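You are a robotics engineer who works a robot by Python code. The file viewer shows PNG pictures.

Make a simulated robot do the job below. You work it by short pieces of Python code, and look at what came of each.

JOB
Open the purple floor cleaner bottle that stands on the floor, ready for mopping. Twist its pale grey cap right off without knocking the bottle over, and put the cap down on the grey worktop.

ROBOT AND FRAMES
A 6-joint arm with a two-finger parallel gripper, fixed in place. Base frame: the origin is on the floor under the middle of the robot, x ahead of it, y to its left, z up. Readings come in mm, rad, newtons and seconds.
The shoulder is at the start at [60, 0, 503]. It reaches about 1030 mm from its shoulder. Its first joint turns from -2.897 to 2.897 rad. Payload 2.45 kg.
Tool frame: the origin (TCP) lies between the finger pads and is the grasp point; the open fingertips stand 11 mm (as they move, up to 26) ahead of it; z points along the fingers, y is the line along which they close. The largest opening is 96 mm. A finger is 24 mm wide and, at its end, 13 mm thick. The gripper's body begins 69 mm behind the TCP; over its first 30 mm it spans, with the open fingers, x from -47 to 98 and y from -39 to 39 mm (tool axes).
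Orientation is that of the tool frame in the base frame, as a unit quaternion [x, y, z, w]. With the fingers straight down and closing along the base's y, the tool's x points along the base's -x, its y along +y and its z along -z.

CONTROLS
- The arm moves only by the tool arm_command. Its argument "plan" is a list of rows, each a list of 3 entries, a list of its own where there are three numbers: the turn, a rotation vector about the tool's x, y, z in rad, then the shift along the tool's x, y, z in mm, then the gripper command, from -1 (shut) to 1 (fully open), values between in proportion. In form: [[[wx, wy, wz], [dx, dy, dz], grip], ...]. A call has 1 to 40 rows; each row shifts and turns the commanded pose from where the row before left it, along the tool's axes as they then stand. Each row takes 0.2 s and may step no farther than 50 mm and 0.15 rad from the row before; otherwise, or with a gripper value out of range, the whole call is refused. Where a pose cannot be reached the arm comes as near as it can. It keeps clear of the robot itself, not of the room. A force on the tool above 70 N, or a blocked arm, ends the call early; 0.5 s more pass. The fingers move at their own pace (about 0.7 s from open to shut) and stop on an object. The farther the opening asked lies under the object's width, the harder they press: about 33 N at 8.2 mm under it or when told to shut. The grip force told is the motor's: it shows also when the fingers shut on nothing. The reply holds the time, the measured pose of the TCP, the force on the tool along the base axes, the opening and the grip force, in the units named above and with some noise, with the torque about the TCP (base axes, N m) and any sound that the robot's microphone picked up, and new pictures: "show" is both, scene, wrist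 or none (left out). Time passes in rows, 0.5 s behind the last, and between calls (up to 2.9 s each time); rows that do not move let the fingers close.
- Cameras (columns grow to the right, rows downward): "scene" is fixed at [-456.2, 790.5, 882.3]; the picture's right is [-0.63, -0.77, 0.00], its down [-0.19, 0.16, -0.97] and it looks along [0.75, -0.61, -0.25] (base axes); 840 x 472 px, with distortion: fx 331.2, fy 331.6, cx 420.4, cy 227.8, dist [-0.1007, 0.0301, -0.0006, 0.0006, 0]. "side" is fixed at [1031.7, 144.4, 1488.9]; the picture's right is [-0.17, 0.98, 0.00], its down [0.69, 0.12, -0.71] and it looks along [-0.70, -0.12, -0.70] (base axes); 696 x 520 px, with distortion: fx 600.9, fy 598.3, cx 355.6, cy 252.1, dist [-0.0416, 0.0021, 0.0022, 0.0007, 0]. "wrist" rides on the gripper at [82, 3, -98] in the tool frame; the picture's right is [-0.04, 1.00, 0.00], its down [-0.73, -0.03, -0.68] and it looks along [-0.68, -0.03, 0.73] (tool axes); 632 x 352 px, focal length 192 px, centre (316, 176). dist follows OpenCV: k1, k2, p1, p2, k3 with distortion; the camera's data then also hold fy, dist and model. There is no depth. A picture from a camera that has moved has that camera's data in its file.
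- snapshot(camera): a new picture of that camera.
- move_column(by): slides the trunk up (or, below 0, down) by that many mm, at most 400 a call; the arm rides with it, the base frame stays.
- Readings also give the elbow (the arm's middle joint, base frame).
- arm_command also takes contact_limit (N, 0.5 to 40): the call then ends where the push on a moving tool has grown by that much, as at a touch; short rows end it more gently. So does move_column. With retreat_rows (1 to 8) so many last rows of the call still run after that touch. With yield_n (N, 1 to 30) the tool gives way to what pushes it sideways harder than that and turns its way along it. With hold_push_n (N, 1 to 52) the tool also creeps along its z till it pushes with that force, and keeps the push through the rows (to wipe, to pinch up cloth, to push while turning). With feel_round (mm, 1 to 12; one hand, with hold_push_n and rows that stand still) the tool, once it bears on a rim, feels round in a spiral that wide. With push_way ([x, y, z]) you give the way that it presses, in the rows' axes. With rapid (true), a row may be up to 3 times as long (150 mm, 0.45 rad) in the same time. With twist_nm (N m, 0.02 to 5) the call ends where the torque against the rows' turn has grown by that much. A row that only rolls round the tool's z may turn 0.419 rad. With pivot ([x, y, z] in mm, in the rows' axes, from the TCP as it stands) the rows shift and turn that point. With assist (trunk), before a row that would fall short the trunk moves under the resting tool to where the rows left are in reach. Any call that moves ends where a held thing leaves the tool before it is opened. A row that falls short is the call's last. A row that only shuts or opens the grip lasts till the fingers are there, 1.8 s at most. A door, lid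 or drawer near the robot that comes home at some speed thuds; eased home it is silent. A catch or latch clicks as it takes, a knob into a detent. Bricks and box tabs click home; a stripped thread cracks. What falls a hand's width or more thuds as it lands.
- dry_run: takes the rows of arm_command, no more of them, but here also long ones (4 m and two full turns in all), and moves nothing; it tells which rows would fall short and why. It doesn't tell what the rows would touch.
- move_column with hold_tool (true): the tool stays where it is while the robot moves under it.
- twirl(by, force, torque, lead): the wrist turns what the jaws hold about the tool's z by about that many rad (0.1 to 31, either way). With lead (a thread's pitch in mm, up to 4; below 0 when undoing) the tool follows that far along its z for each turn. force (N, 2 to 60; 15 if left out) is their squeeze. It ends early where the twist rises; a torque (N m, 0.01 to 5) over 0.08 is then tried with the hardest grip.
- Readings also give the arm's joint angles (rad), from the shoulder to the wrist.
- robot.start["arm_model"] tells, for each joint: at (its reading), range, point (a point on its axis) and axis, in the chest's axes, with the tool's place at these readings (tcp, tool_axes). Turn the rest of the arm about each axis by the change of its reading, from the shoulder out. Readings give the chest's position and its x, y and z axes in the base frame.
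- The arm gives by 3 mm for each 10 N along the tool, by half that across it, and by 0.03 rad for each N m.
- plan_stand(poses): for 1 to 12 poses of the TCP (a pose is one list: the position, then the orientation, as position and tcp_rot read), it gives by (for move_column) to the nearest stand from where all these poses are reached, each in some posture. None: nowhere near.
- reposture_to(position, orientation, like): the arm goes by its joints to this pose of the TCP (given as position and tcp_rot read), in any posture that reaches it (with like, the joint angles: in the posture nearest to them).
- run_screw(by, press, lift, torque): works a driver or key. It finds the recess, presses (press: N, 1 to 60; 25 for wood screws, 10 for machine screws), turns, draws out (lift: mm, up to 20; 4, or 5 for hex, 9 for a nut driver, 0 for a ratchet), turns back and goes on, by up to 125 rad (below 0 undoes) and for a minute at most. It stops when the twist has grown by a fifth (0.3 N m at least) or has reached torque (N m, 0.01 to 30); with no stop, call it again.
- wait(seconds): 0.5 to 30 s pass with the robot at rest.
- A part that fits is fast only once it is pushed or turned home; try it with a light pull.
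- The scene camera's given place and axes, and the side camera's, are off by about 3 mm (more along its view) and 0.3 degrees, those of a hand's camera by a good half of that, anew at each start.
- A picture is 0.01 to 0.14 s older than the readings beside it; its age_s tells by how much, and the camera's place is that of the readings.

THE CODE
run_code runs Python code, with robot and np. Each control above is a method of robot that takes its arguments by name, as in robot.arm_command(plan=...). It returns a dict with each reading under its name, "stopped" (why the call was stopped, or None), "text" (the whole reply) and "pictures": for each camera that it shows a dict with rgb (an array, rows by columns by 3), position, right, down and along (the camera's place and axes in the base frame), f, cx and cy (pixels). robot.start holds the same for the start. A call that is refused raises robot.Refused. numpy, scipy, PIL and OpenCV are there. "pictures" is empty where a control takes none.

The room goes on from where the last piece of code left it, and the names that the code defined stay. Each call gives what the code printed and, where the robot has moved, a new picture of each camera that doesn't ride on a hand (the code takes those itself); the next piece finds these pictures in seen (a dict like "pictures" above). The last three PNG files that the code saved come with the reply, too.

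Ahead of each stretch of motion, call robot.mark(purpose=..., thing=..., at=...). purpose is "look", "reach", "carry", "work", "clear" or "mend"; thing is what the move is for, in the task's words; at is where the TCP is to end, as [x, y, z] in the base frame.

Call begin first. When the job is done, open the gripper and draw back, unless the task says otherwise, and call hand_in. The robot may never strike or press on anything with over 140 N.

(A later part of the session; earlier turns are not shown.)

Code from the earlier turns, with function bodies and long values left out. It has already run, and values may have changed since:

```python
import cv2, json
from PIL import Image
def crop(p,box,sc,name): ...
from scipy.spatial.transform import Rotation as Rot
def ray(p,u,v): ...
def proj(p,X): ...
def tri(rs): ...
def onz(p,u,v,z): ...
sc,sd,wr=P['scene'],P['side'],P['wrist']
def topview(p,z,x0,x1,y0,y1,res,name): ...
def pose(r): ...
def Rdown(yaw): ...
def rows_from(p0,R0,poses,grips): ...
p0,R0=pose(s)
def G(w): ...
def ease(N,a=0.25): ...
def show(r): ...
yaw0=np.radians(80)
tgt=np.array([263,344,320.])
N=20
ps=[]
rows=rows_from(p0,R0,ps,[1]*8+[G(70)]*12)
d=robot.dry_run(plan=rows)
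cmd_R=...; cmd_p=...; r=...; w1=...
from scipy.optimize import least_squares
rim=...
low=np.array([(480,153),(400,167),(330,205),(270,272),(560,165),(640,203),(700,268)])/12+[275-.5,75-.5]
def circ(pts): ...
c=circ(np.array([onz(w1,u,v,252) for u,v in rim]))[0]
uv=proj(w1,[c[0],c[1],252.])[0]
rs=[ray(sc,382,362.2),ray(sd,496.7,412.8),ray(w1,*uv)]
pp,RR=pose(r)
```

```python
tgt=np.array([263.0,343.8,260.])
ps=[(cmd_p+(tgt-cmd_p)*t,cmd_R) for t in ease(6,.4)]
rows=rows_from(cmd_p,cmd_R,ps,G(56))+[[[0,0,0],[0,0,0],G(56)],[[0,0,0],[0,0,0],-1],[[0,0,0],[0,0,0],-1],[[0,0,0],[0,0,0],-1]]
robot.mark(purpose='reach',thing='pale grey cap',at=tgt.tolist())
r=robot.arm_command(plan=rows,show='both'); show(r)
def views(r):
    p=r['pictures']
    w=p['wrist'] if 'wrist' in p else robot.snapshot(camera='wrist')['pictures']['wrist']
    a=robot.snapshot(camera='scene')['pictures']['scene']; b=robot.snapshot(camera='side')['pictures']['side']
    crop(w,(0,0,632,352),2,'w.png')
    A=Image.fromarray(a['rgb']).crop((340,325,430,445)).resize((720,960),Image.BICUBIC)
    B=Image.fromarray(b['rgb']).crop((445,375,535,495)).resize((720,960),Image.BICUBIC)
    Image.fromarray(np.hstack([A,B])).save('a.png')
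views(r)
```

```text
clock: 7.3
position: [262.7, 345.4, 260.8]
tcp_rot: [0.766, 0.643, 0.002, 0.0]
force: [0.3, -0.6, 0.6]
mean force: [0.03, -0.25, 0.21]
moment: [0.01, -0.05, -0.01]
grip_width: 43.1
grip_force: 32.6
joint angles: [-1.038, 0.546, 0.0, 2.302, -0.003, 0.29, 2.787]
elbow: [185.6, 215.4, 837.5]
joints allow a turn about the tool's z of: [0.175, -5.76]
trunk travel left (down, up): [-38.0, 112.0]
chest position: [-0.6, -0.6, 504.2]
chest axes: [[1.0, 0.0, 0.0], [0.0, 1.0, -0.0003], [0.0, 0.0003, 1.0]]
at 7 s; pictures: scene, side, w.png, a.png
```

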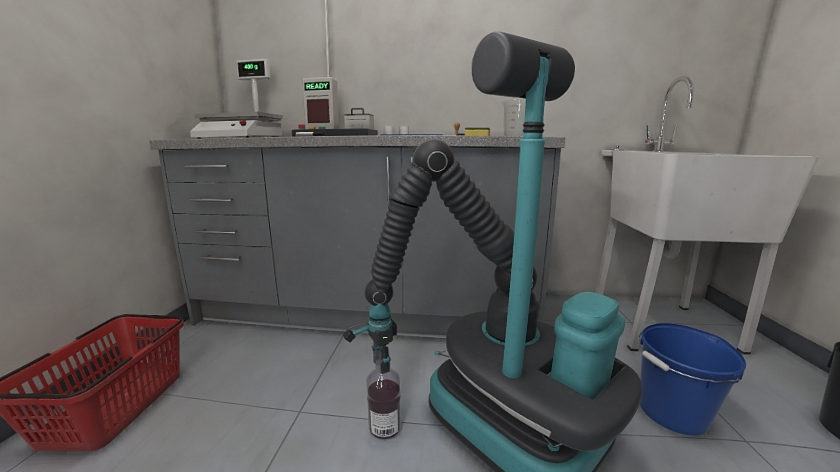

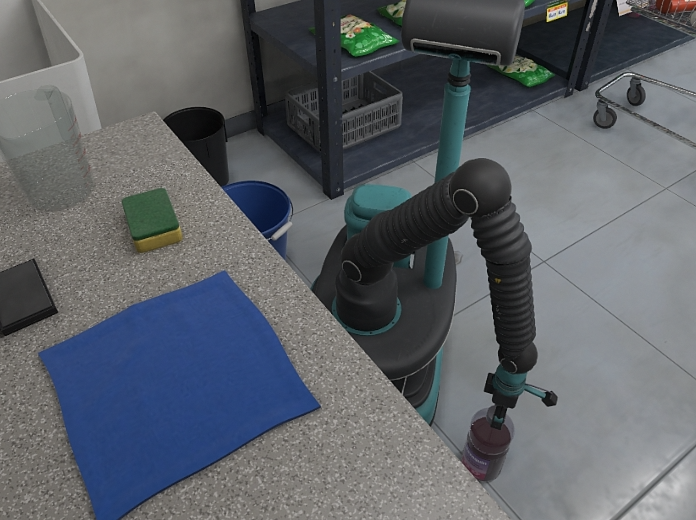

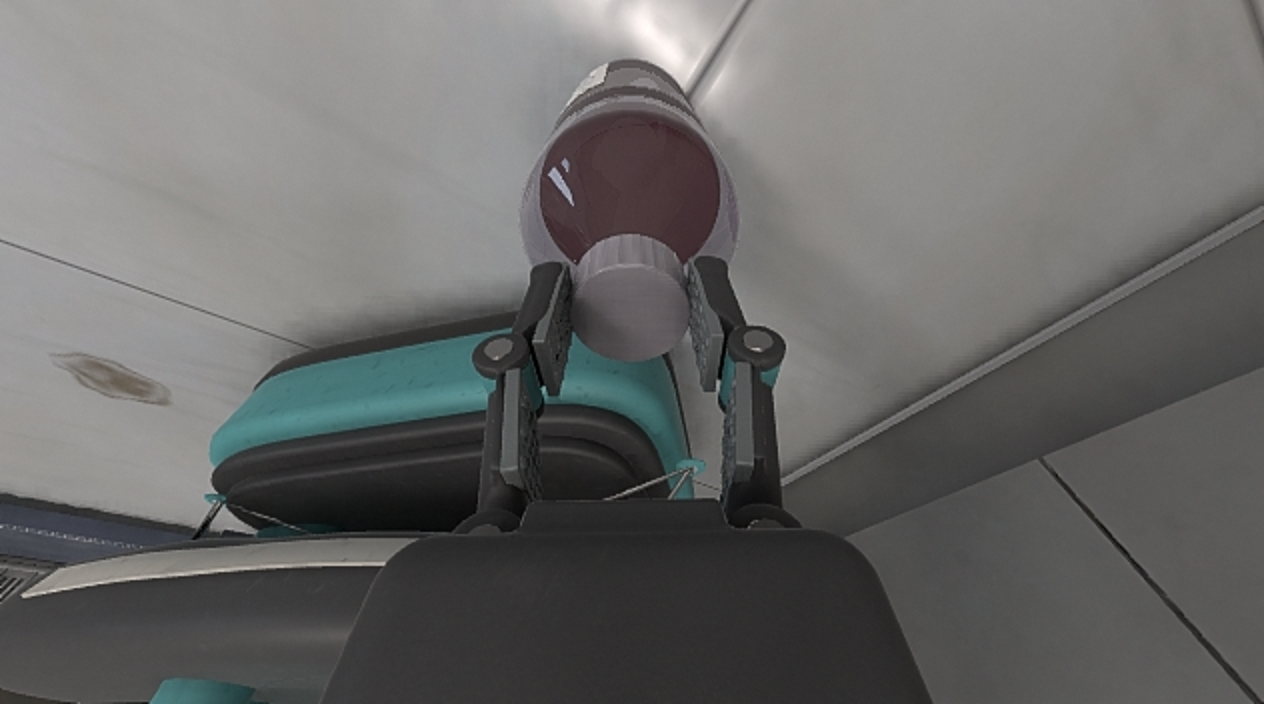

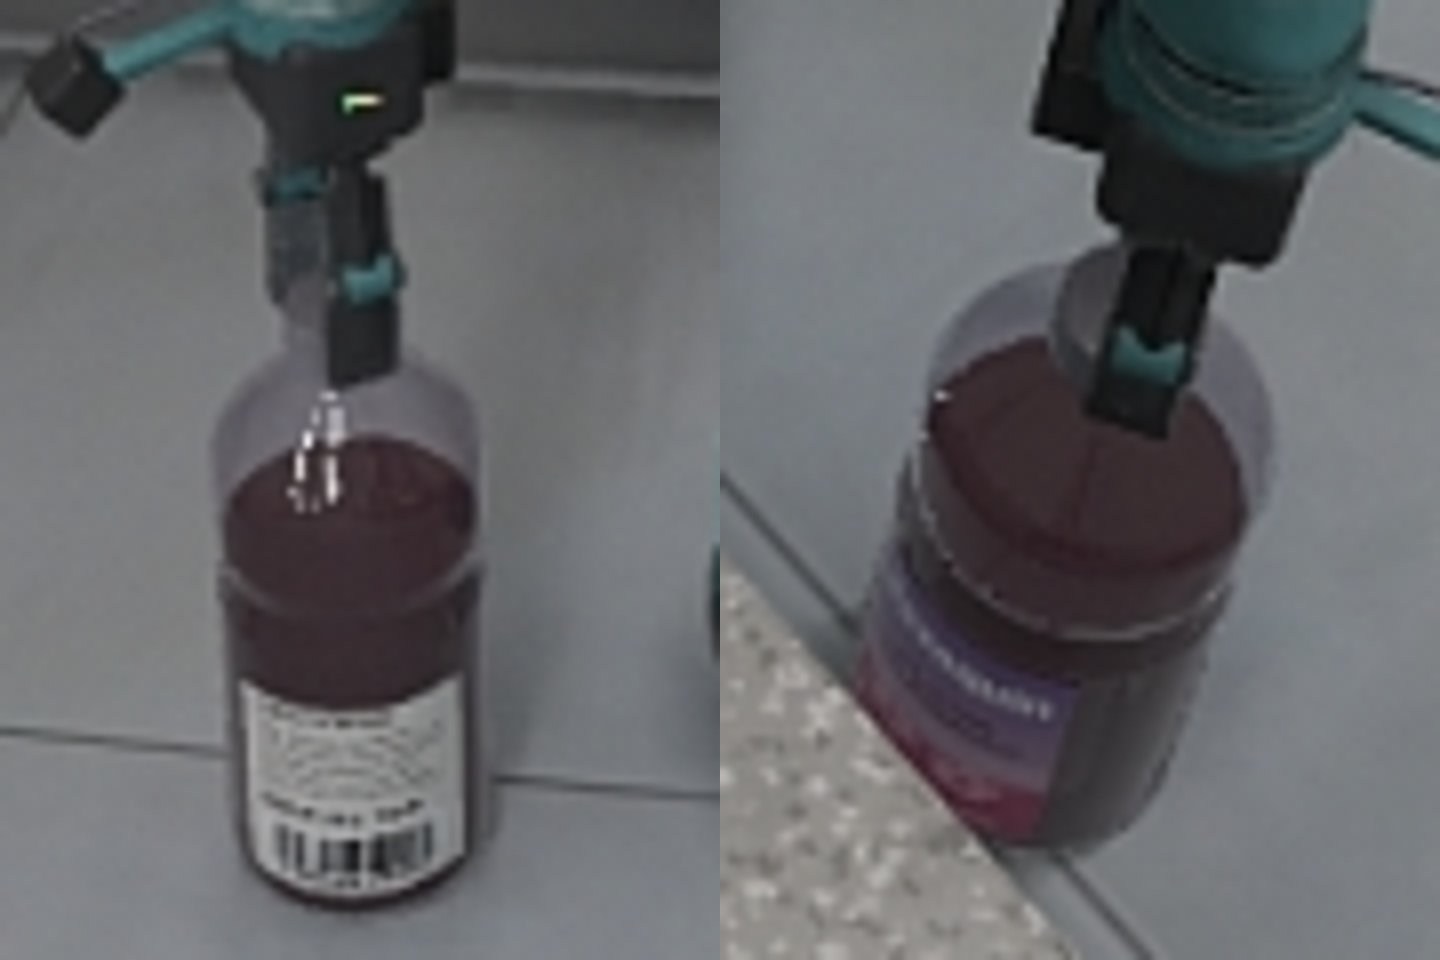

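```python
robot.mark(purpose='work',thing='pale grey cap',at=[263,344,260])
rows=[[[0,0,0],[0,0,0],-1]]*4+[[[0,0,-0.05],[0,0,0],-1]]*8
r=robot.arm_command(plan=rows,hold_push_n=28,show='wrist'); show(r); views(r)
```

```text
clock: 10.1
position: [262.4, 345.4, 259.9]
tcp_rot: [0.628, 0.779, 0.003, 0.0]
force: [-7.4, -1.1, 25.9]
moment: [-0.01, 0.03, -0.23]
grip_width: 43.1
grip_force: 33.0
joint angles: [-1.038, 0.546, 0.0, 2.304, -0.003, 0.286, 2.402]
elbow: [189.3, 218.8, 837.3]
joints allow a turn about the tool's z of: [0.524, -5.411]
trunk travel left (down, up): [-38.0, 112.0]
chest position: [-0.8, -0.9, 504.2]
chest axes: [[1.0, 0.0002, 0.0005], [-0.0002, 1.0, 0.0005], [-0.0005, -0.0005, 1.0]]
at 10 s; pictures: scene, side, w.png, a.png
```

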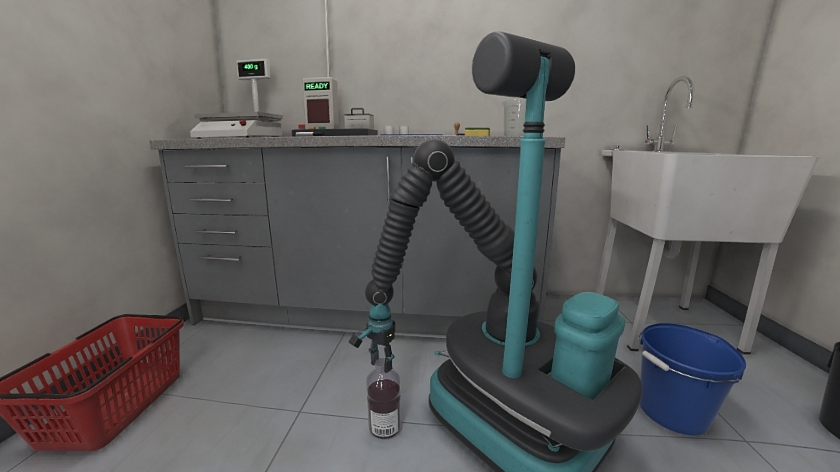

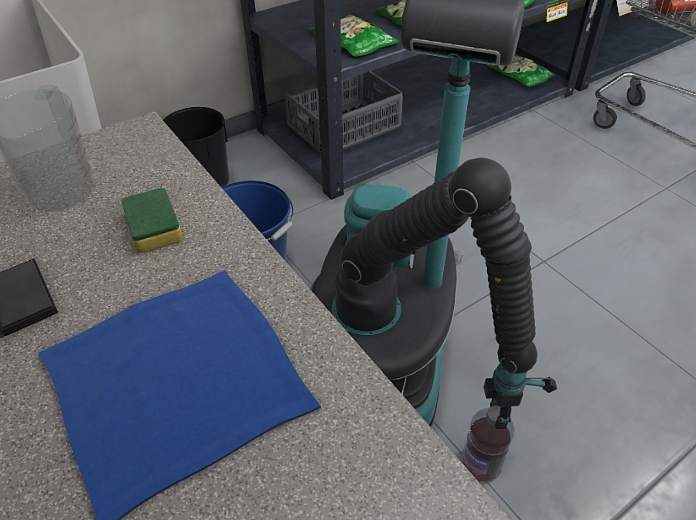

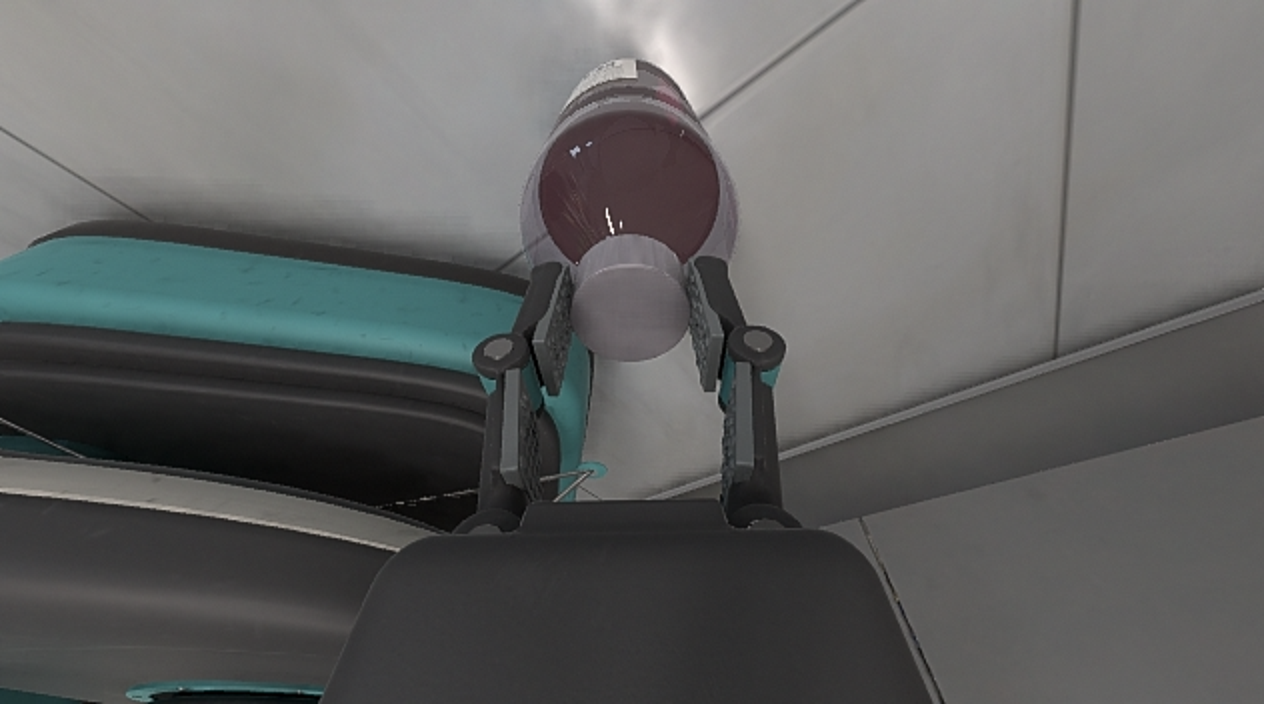

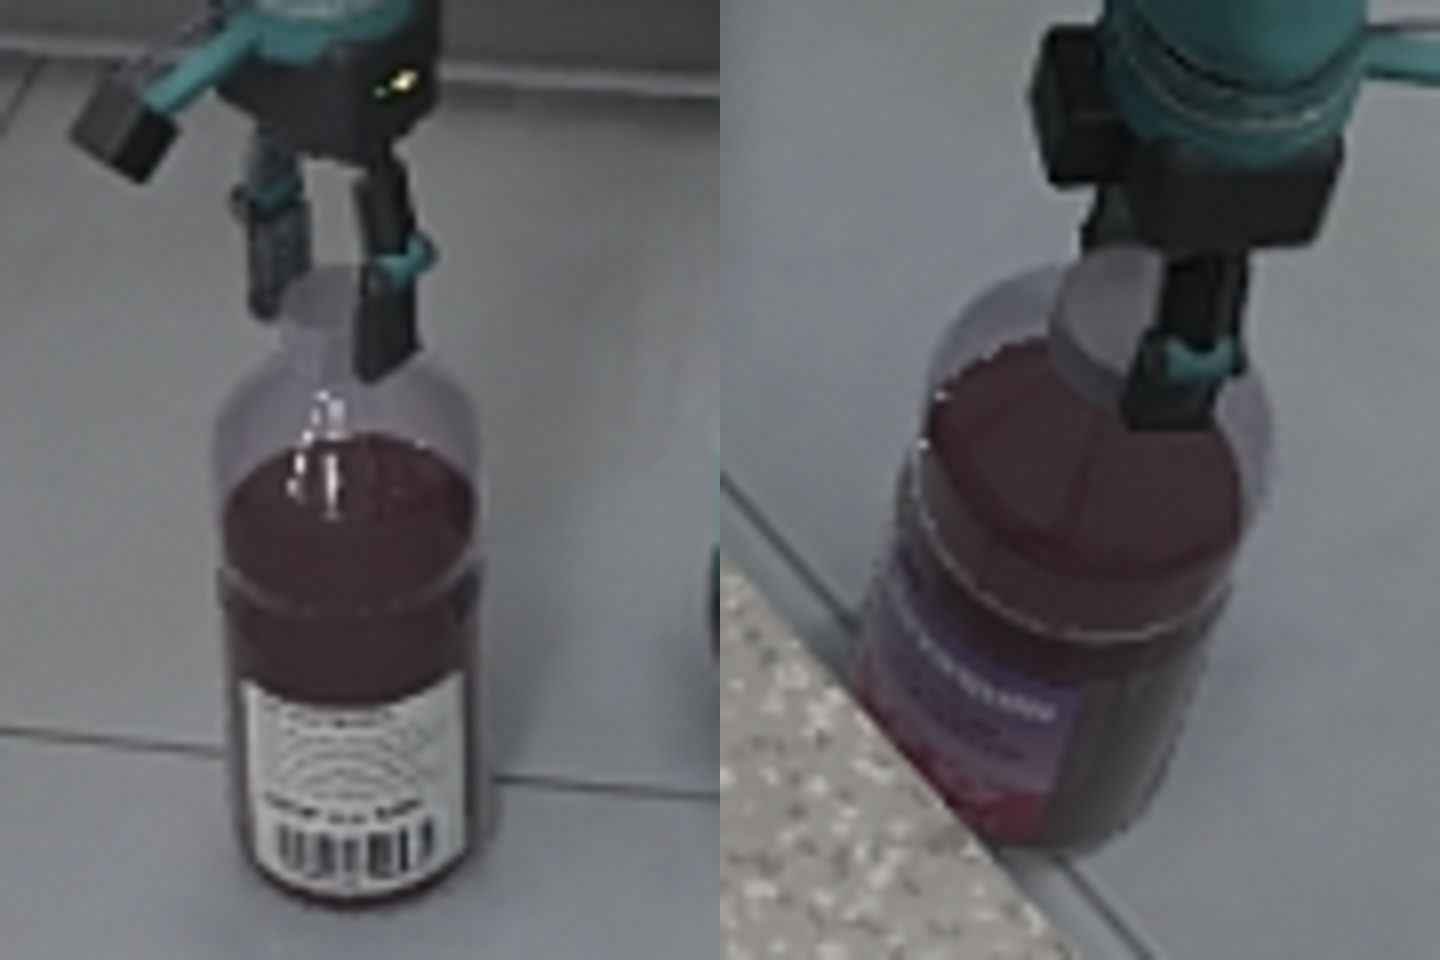

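```python
rows=[[[0,0,-0.1],[0,0,0],-1]]*2+[[[0,0,-0.15],[0,0,0],-1]]*8
r=robot.arm_command(plan=rows,hold_push_n=14,show='wrist'); show(r); views(r)
```

```text
clock: 12.5
position: [263.5, 344.2, 262.0]
tcp_rot: [-0.021, 1.0, -0.003, -0.004]
force: [-3.3, -4.8, 12.2]
moment: [-0.42, 0.28, -0.1]
grip_width: 43.1
grip_force: 33.0
joint angles: [-1.035, 0.543, 0.0, 2.299, 0.016, 0.311, 0.977]
elbow: [185.4, 213.0, 837.4]
joints allow a turn about the tool's z of: [1.92, -4.014]
trunk travel left (down, up): [-38.0, 112.0]
chest position: [-0.7, -0.7, 504.1]
chest axes: [[1.0, -0.0002, 0.0003], [0.0002, 1.0, 0.0001], [-0.0003, -0.0001, 1.0]]
at 12 s; pictures: scene, side, w.png, a.png
```

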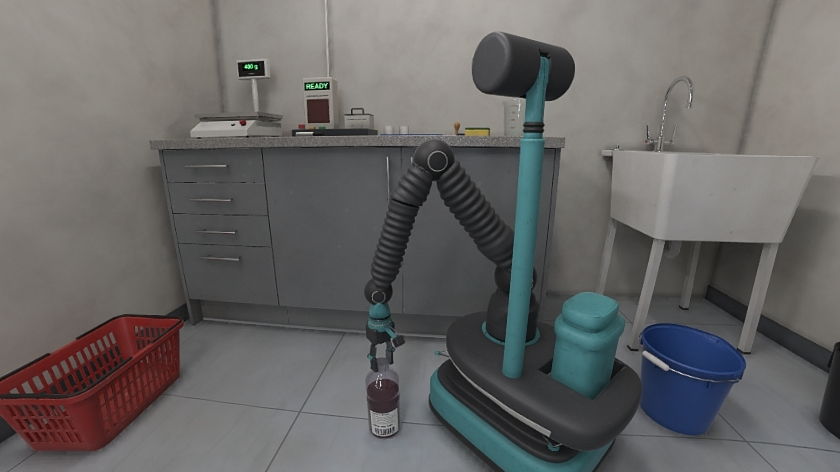

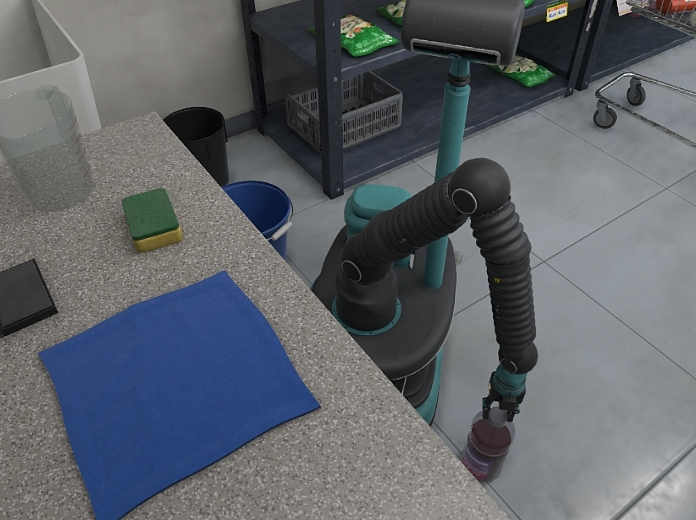

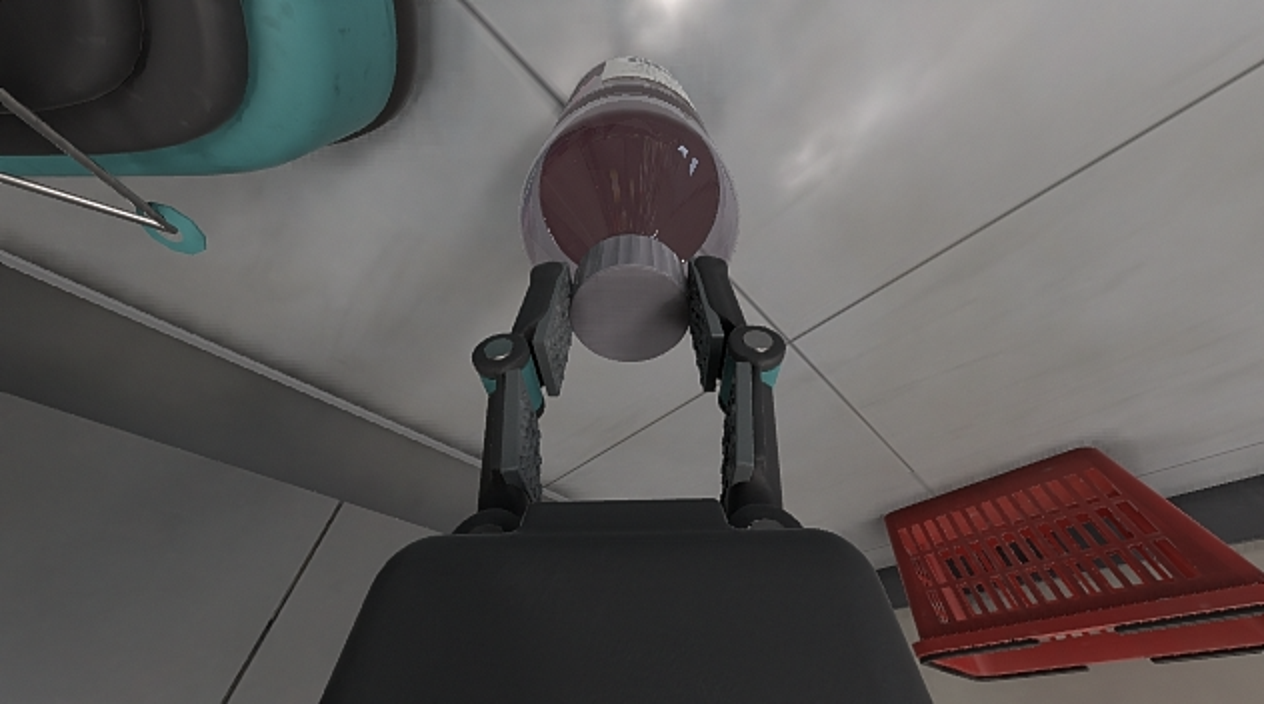

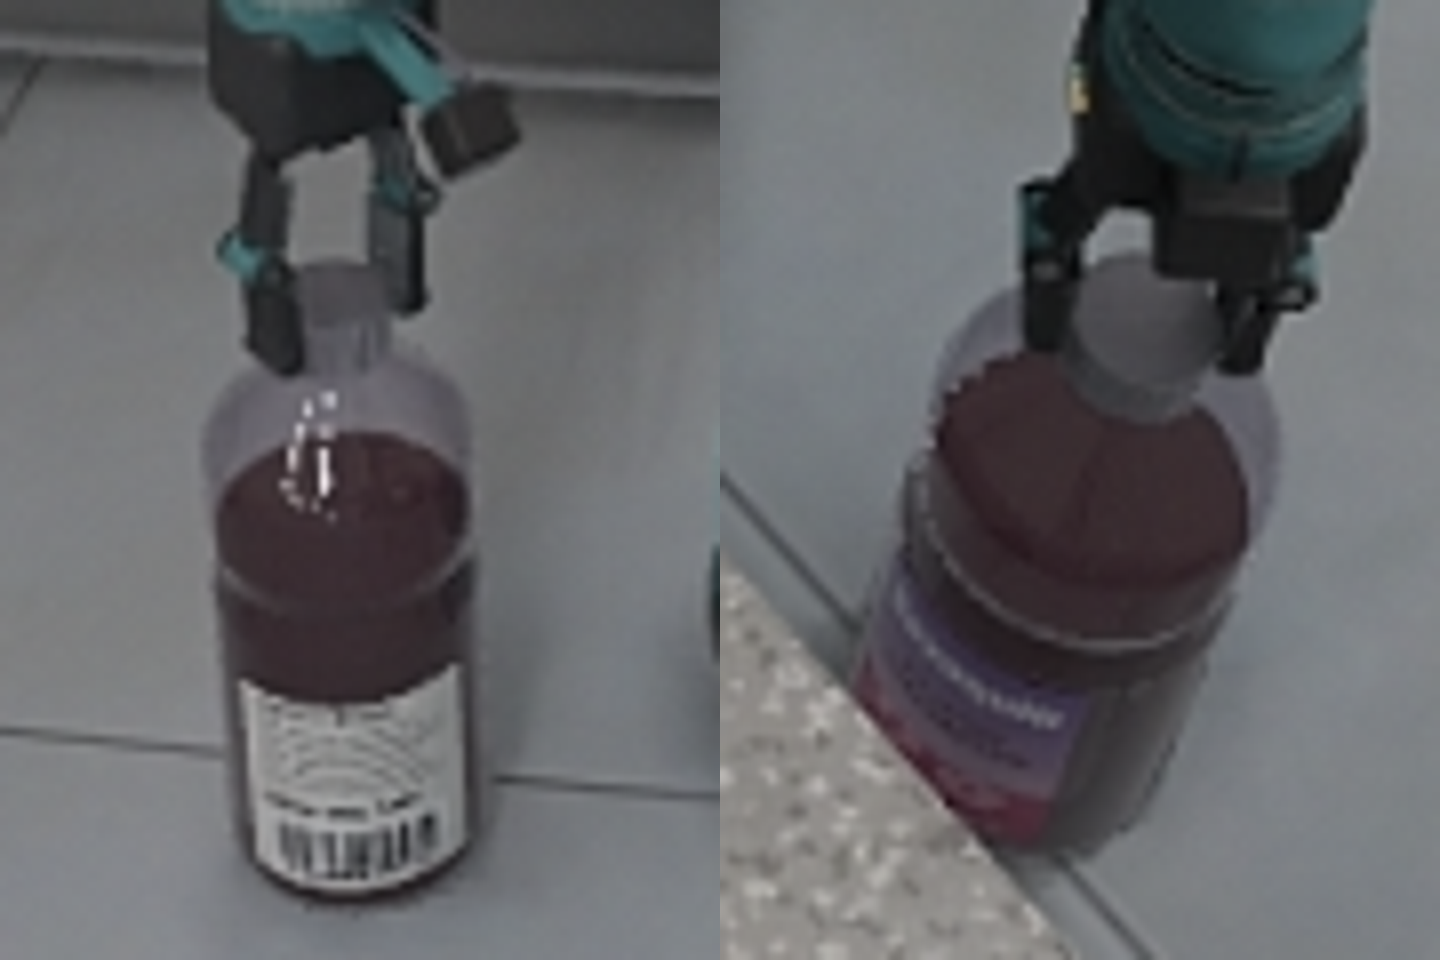

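```python
def avg(cam,n=6):
    ps_=[robot.snapshot(camera=cam)['pictures'][cam] for _ in range(n)]
    p=dict(ps_[-1]); p['rgb']=np.mean([q['rgb'] for q in ps_],0).astype(np.uint8); return p
def enh(p,box,k,lo=30,hi=150):
    a=np.array(Image.fromarray(p['rgb']).crop(box).resize(((box[2]-box[0])*k,(box[3]-box[1])*k),Image.BICUBIC)).astype(float)
    a=np.clip((a-lo)/(hi-lo)*255,0,255).astype(np.uint8).copy()
    for x in range(0,a.shape[1],k*10): a[::4,x]=(255,255,0)
    for y in range(0,a.shape[0],k*10): a[y,::4]=(255,255,0)
    return a
a=avg('scene');b=avg('side');w2=avg('wrist')
Image.fromarray(np.hstack([enh(sc,(355,345,415,445),10),enh(a,(355,345,415,445),10)])).save('a.png')
Image.fromarray(np.hstack([enh(sd,(455,395,525,490),10),enh(b,(455,395,525,490),10)])).save('b.png')
Image.fromarray(enh(w2,(236,20,396,200),6,20,190)).save('c.png')
print({a:b for a,b in w2.items() if a!='rgb'})
```

```text
{'position': array([181.5, 342.5, 360.9]), 'right': array([-0.0039,  1.    , -0.0073]), 'down': array([0.7417, 0.0079, 0.6706]), 'along': array([ 0.6707, -0.0028, -0.7417]), 'f': 191.8, 'cx': 316.0, 'cy': 176.0, 'age_s': 0.04}
at 12 s; pictures: a.png, b.png, c.png
```

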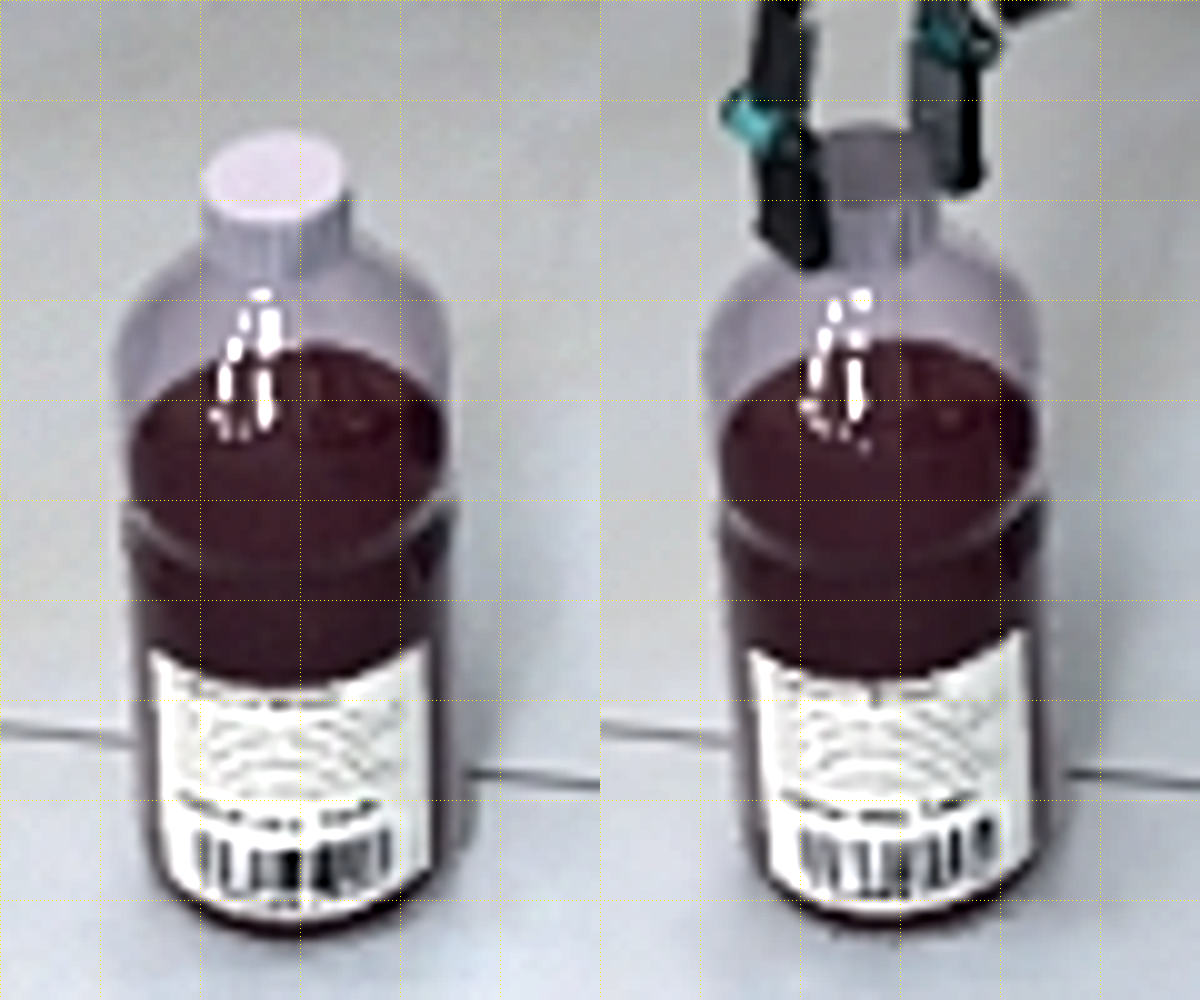

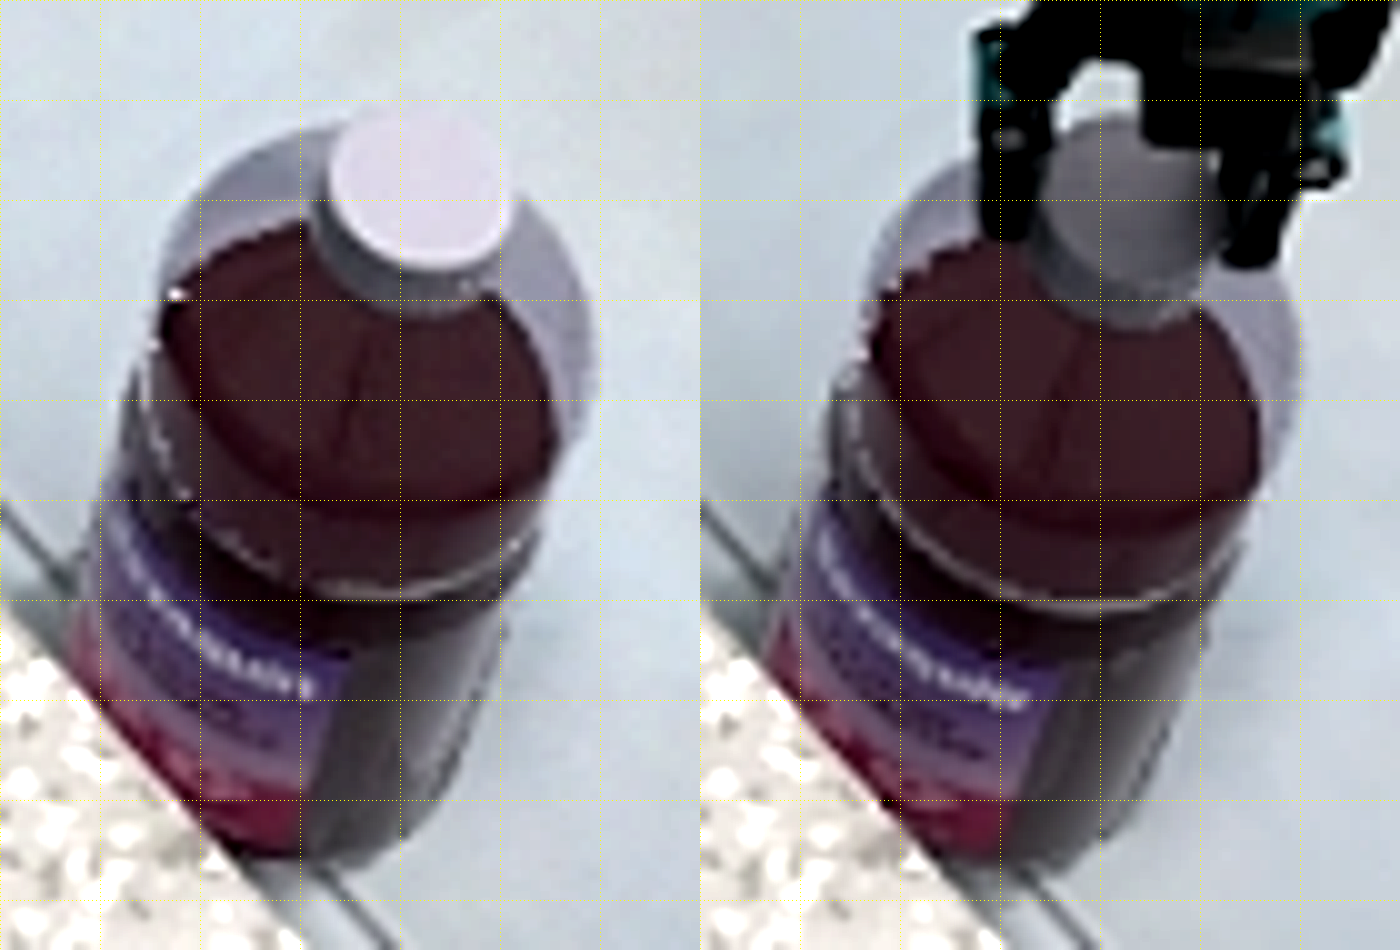

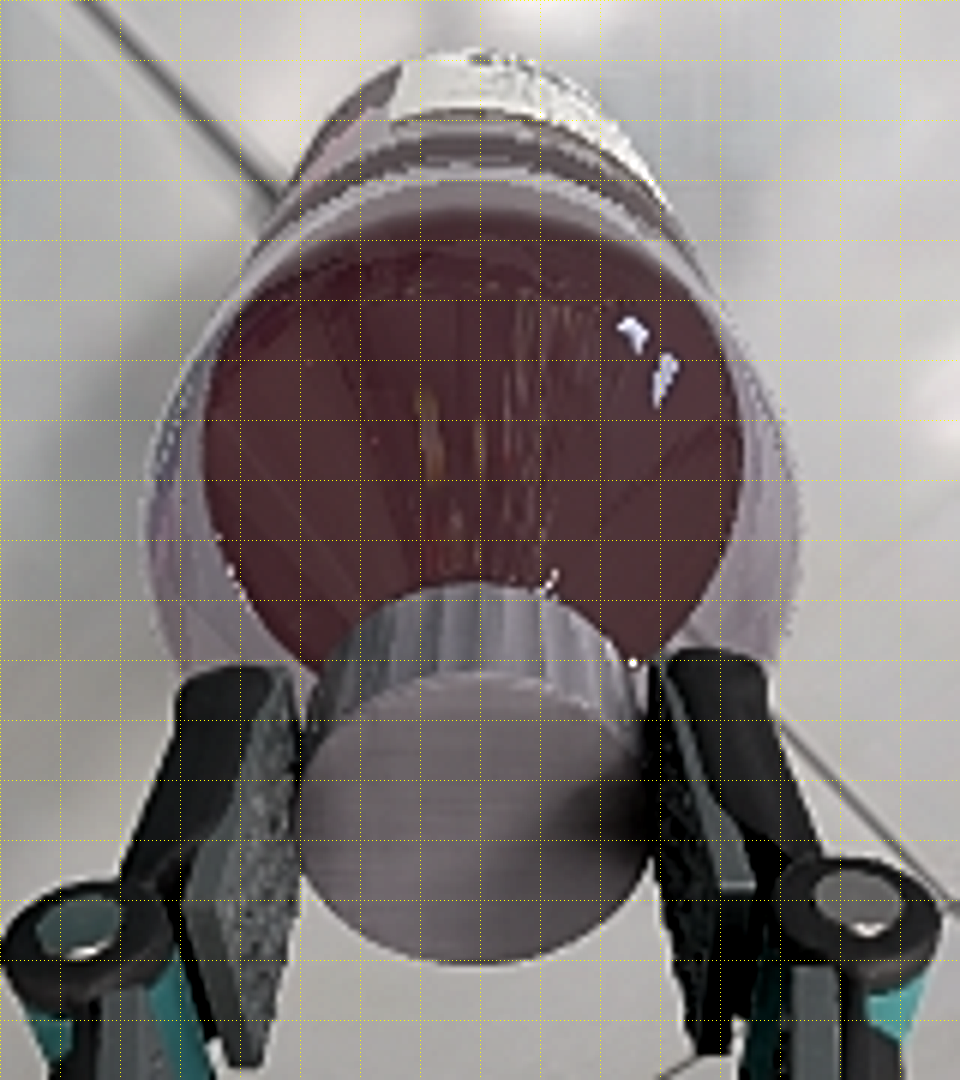

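```python
rim2=np.array([(298,815),(315,880),(370,940),(475,966),(570,942),(630,890),(653,815),(630,750),(570,693),(475,670),(400,685),(335,735)])/6+[236-.5,20-.5]
pp,RR=pose(r)
for z in (252,253,254,255,256):
    c,e=circ(np.array([onz(w2,u,v,z) for u,v in rim2])); print(z,c,e,RR.inv().apply(np.array([c[0],c[1],z])-pp).round(1))
def shift(p,q,box):
    A=cv2.cvtColor(p['rgb'],cv2.COLOR_RGB2GRAY).astype(np.float32);B=cv2.cvtColor(q['rgb'],cv2.COLOR_RGB2GRAY).astype(np.float32)
    W=np.array([[1,0,box[0]],[0,1,box[1]]],np.float32)
    _,W=cv2.findTransformECC(A[box[1]:box[3],box[0]:box[2]],B,W,cv2.MOTION_TRANSLATION,(3,200,1e-6),None,1)
    return W[:,2]-box[:2]
def lean(a,b):
    s1=shift(sc,a,(362,378,404,398)); s2=shift(sd,b,(467,428,518,450))
    X=np.array([263,344,170.]);J=np.array([np.r_[proj(sc,X+d)[0]-proj(sc,X)[0],proj(sd,X+d)[0]-proj(sd,X)[0]] for d in np.eye(3)]).T
    return s1,s2,np.linalg.lstsq(J,np.r_[s1,s2],rcond=None)[0].round(1)
print(lean(a,b))
```

```text
252 [263.34 341.09  21.06] 0.36 [ 0.2 -3.  10. ]
253 [262.59 341.1   20.87] 0.36 [ 1. -3.  9.]
254 [261.84 341.11  20.68] 0.35 [ 1.7 -3.   8. ]
255 [261.08 341.13  20.48] 0.35 [ 2.5 -2.9  7. ]
256 [260.33 341.14  20.29] 0.35 [ 3.2 -2.9  6. ]
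(array([-0.84280396, -0.74124146]), array([0.55709839, 1.14172363]), array([3.4, 1.1, 1.1]))
at 12 s; pictures: none, as the robot has not moved
```

```python
pp,RR=pose(r)
rows=[];Rk=RR
for i in range(13):
    d=np.array([-5.2,-2.1,0])/3 if i<3 else np.zeros(3)
    dt=Rk.inv().apply(d); dt[2]=0
    rows.append([[0,0,-0.149],dt.tolist(),-1]); Rk=Rk*Rot.from_rotvec([0,0,-0.149])
r=robot.arm_command(plan=rows,hold_push_n=5,pivot=[-3.2,0,0],show='wrist'); show(r); views(r)
print(lean(avg('scene'),avg('side')))
```

```text
clock: 15.6
position: [264.1, 340.4, 262.4]
tcp_rot: [0.838, -0.545, 0.001, -0.003]
force: [2.5, 0.5, 6.8]
moment: [-0.14, -0.2, -0.04]
grip_width: 43.1
grip_force: 32.3
joint angles: [-1.031, 0.534, 0.0, 2.314, -0.009, 0.288, -0.951]
elbow: [186.1, 211.7, 842.0]
joints allow a turn about the tool's z of: [4.014, -2.094]
trunk travel left (down, up): [-38.0, 112.0]
chest position: [-0.6, -0.6, 504.2]
chest axes: [[1.0, 0.0001, 0.0001], [-0.0001, 1.0, -0.0002], [-0.0001, 0.0002, 1.0]]
(array([-1.15786743,  0.2142334 ]), array([1.74197388, 0.38067627]), array([0.7, 4. , 0.8]))
at 16 s; pictures: scene, side, w.png, a.png
```

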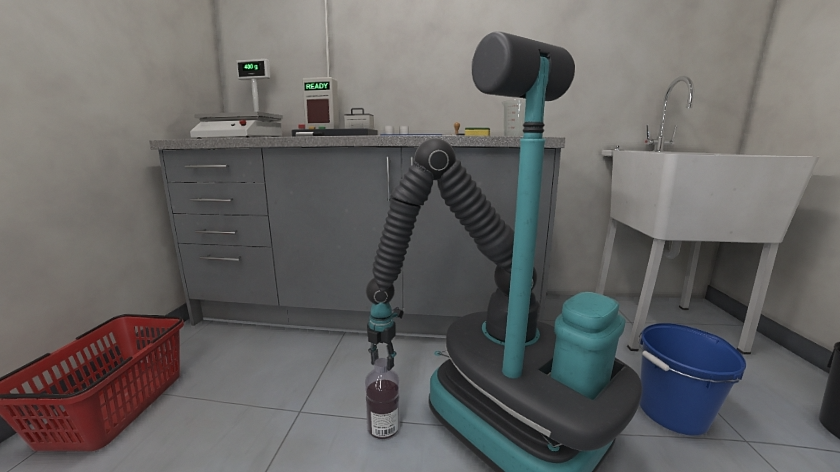

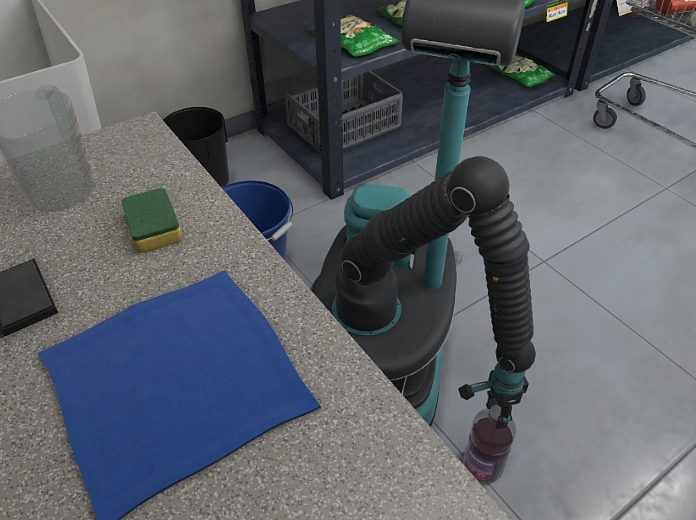

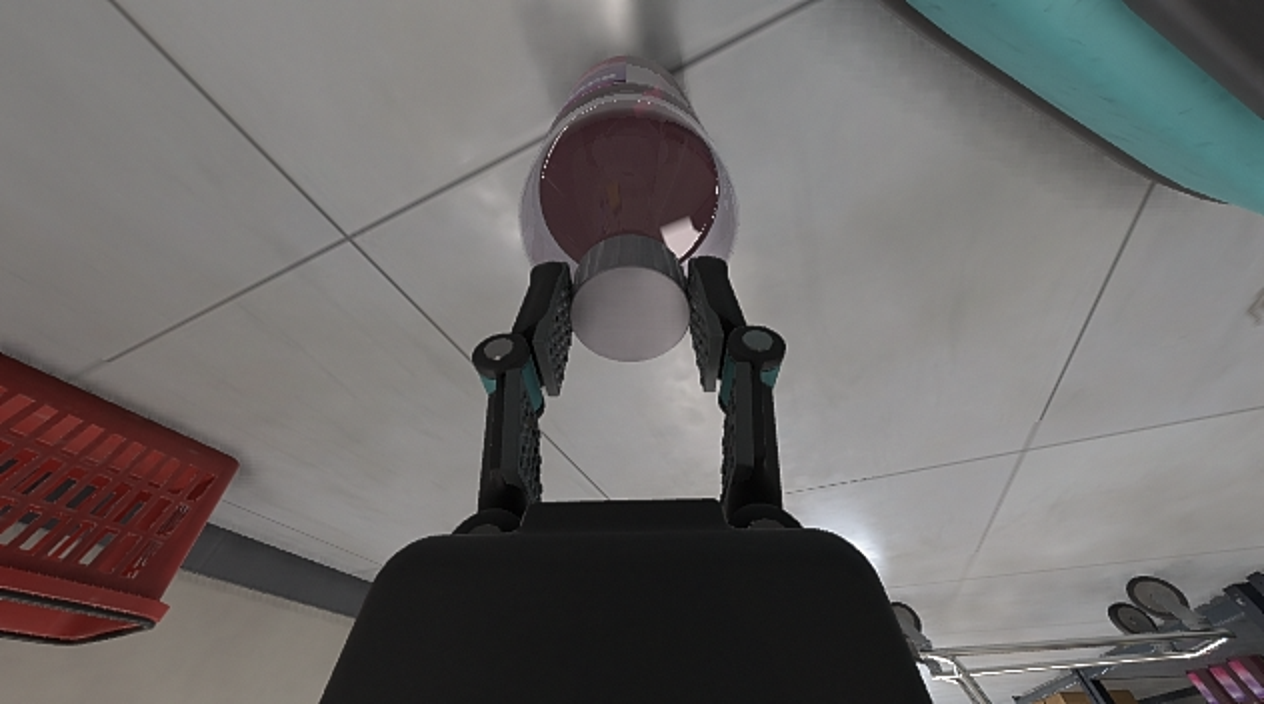

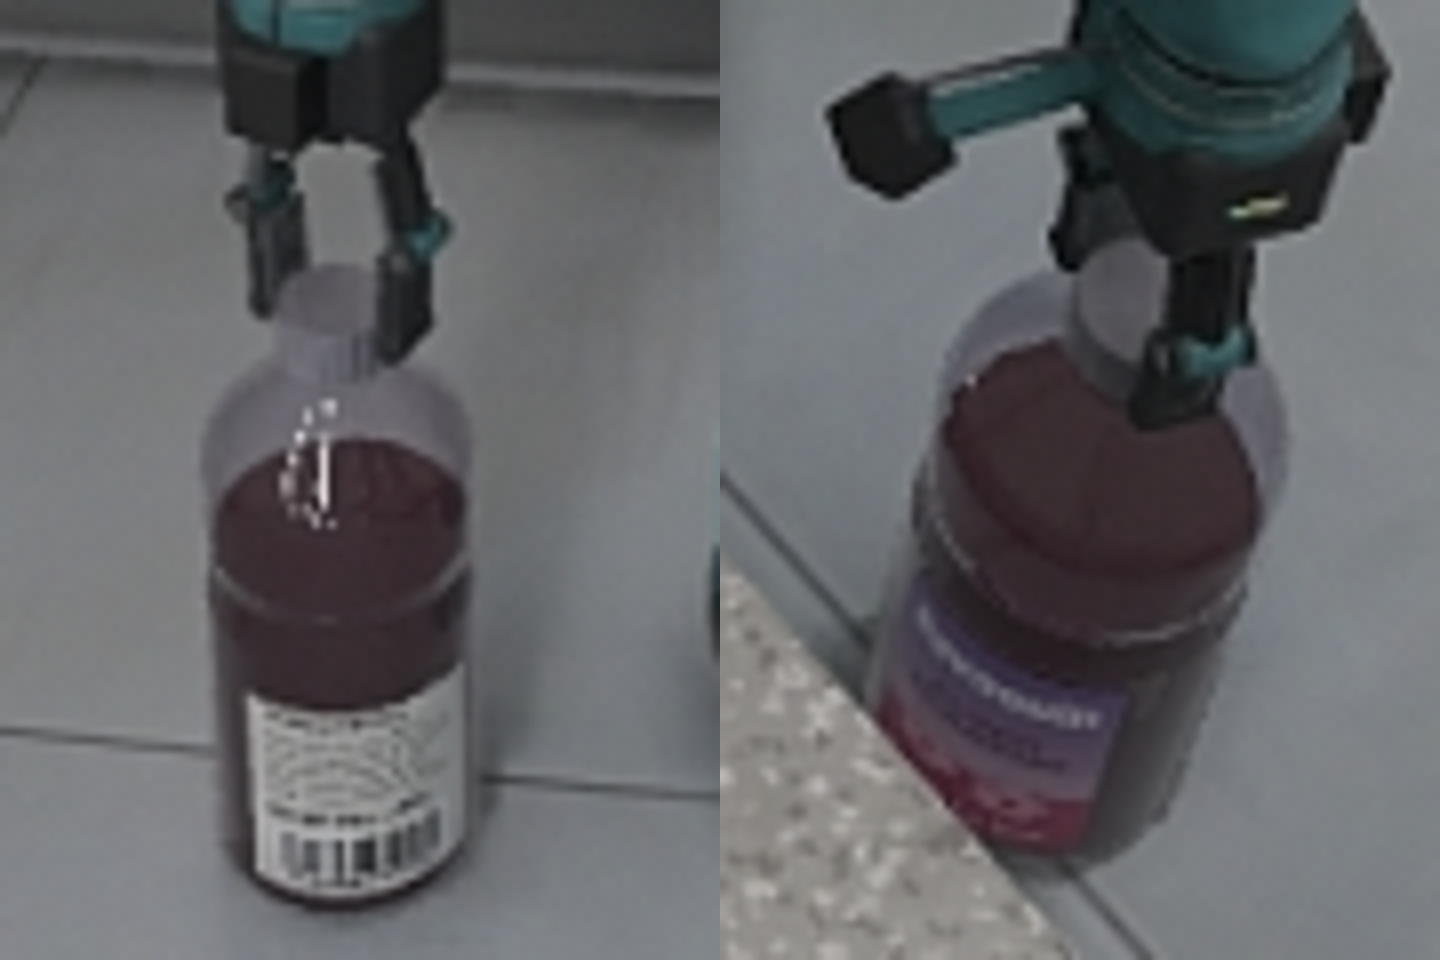

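```python
pp,RR=pose(r)
rows=[]
for i in range(13):
    d=np.array([0.4,0.2,0]) if i<1 else np.zeros(3)
    dt=RR.inv().apply(d); dt[2]=0
    rows.append([[0,0,-0.149],dt.tolist(),-1])
r=robot.arm_command(plan=rows,hold_push_n=10,pivot=[-4.6,0,0],show='wrist'); show(r); views(r)
print(lean(avg('scene'),avg('side')))
```

```text
clock: 18.8
position: [266.9, 348.5, 263.5]
tcp_rot: [0.924, 0.383, 0.003, -0.001]
force: [3.8, 2.4, 8.2]
moment: [-0.11, -0.08, -0.05]
grip_width: 43.1
grip_force: 33.2
joint angles: [-1.038, 0.543, 0.0, 2.29, -0.005, 0.302, -2.883]
elbow: [186.1, 214.6, 839.3]
joints allow a turn about the tool's z of: [5.934, 0.0]
trunk travel left (down, up): [-38.0, 112.0]
chest position: [-0.6, -0.7, 504.2]
chest axes: [[1.0, 0.0, 0.0001], [0.0, 1.0, 0.0], [-0.0001, 0.0, 1.0]]
(array([-1.72247314,  0.75262451]), array([2.49398804, 0.60601807]), array([ 0.6,  6. , -0.1]))
at 19 s; pictures: scene, side, w.png, a.png
```

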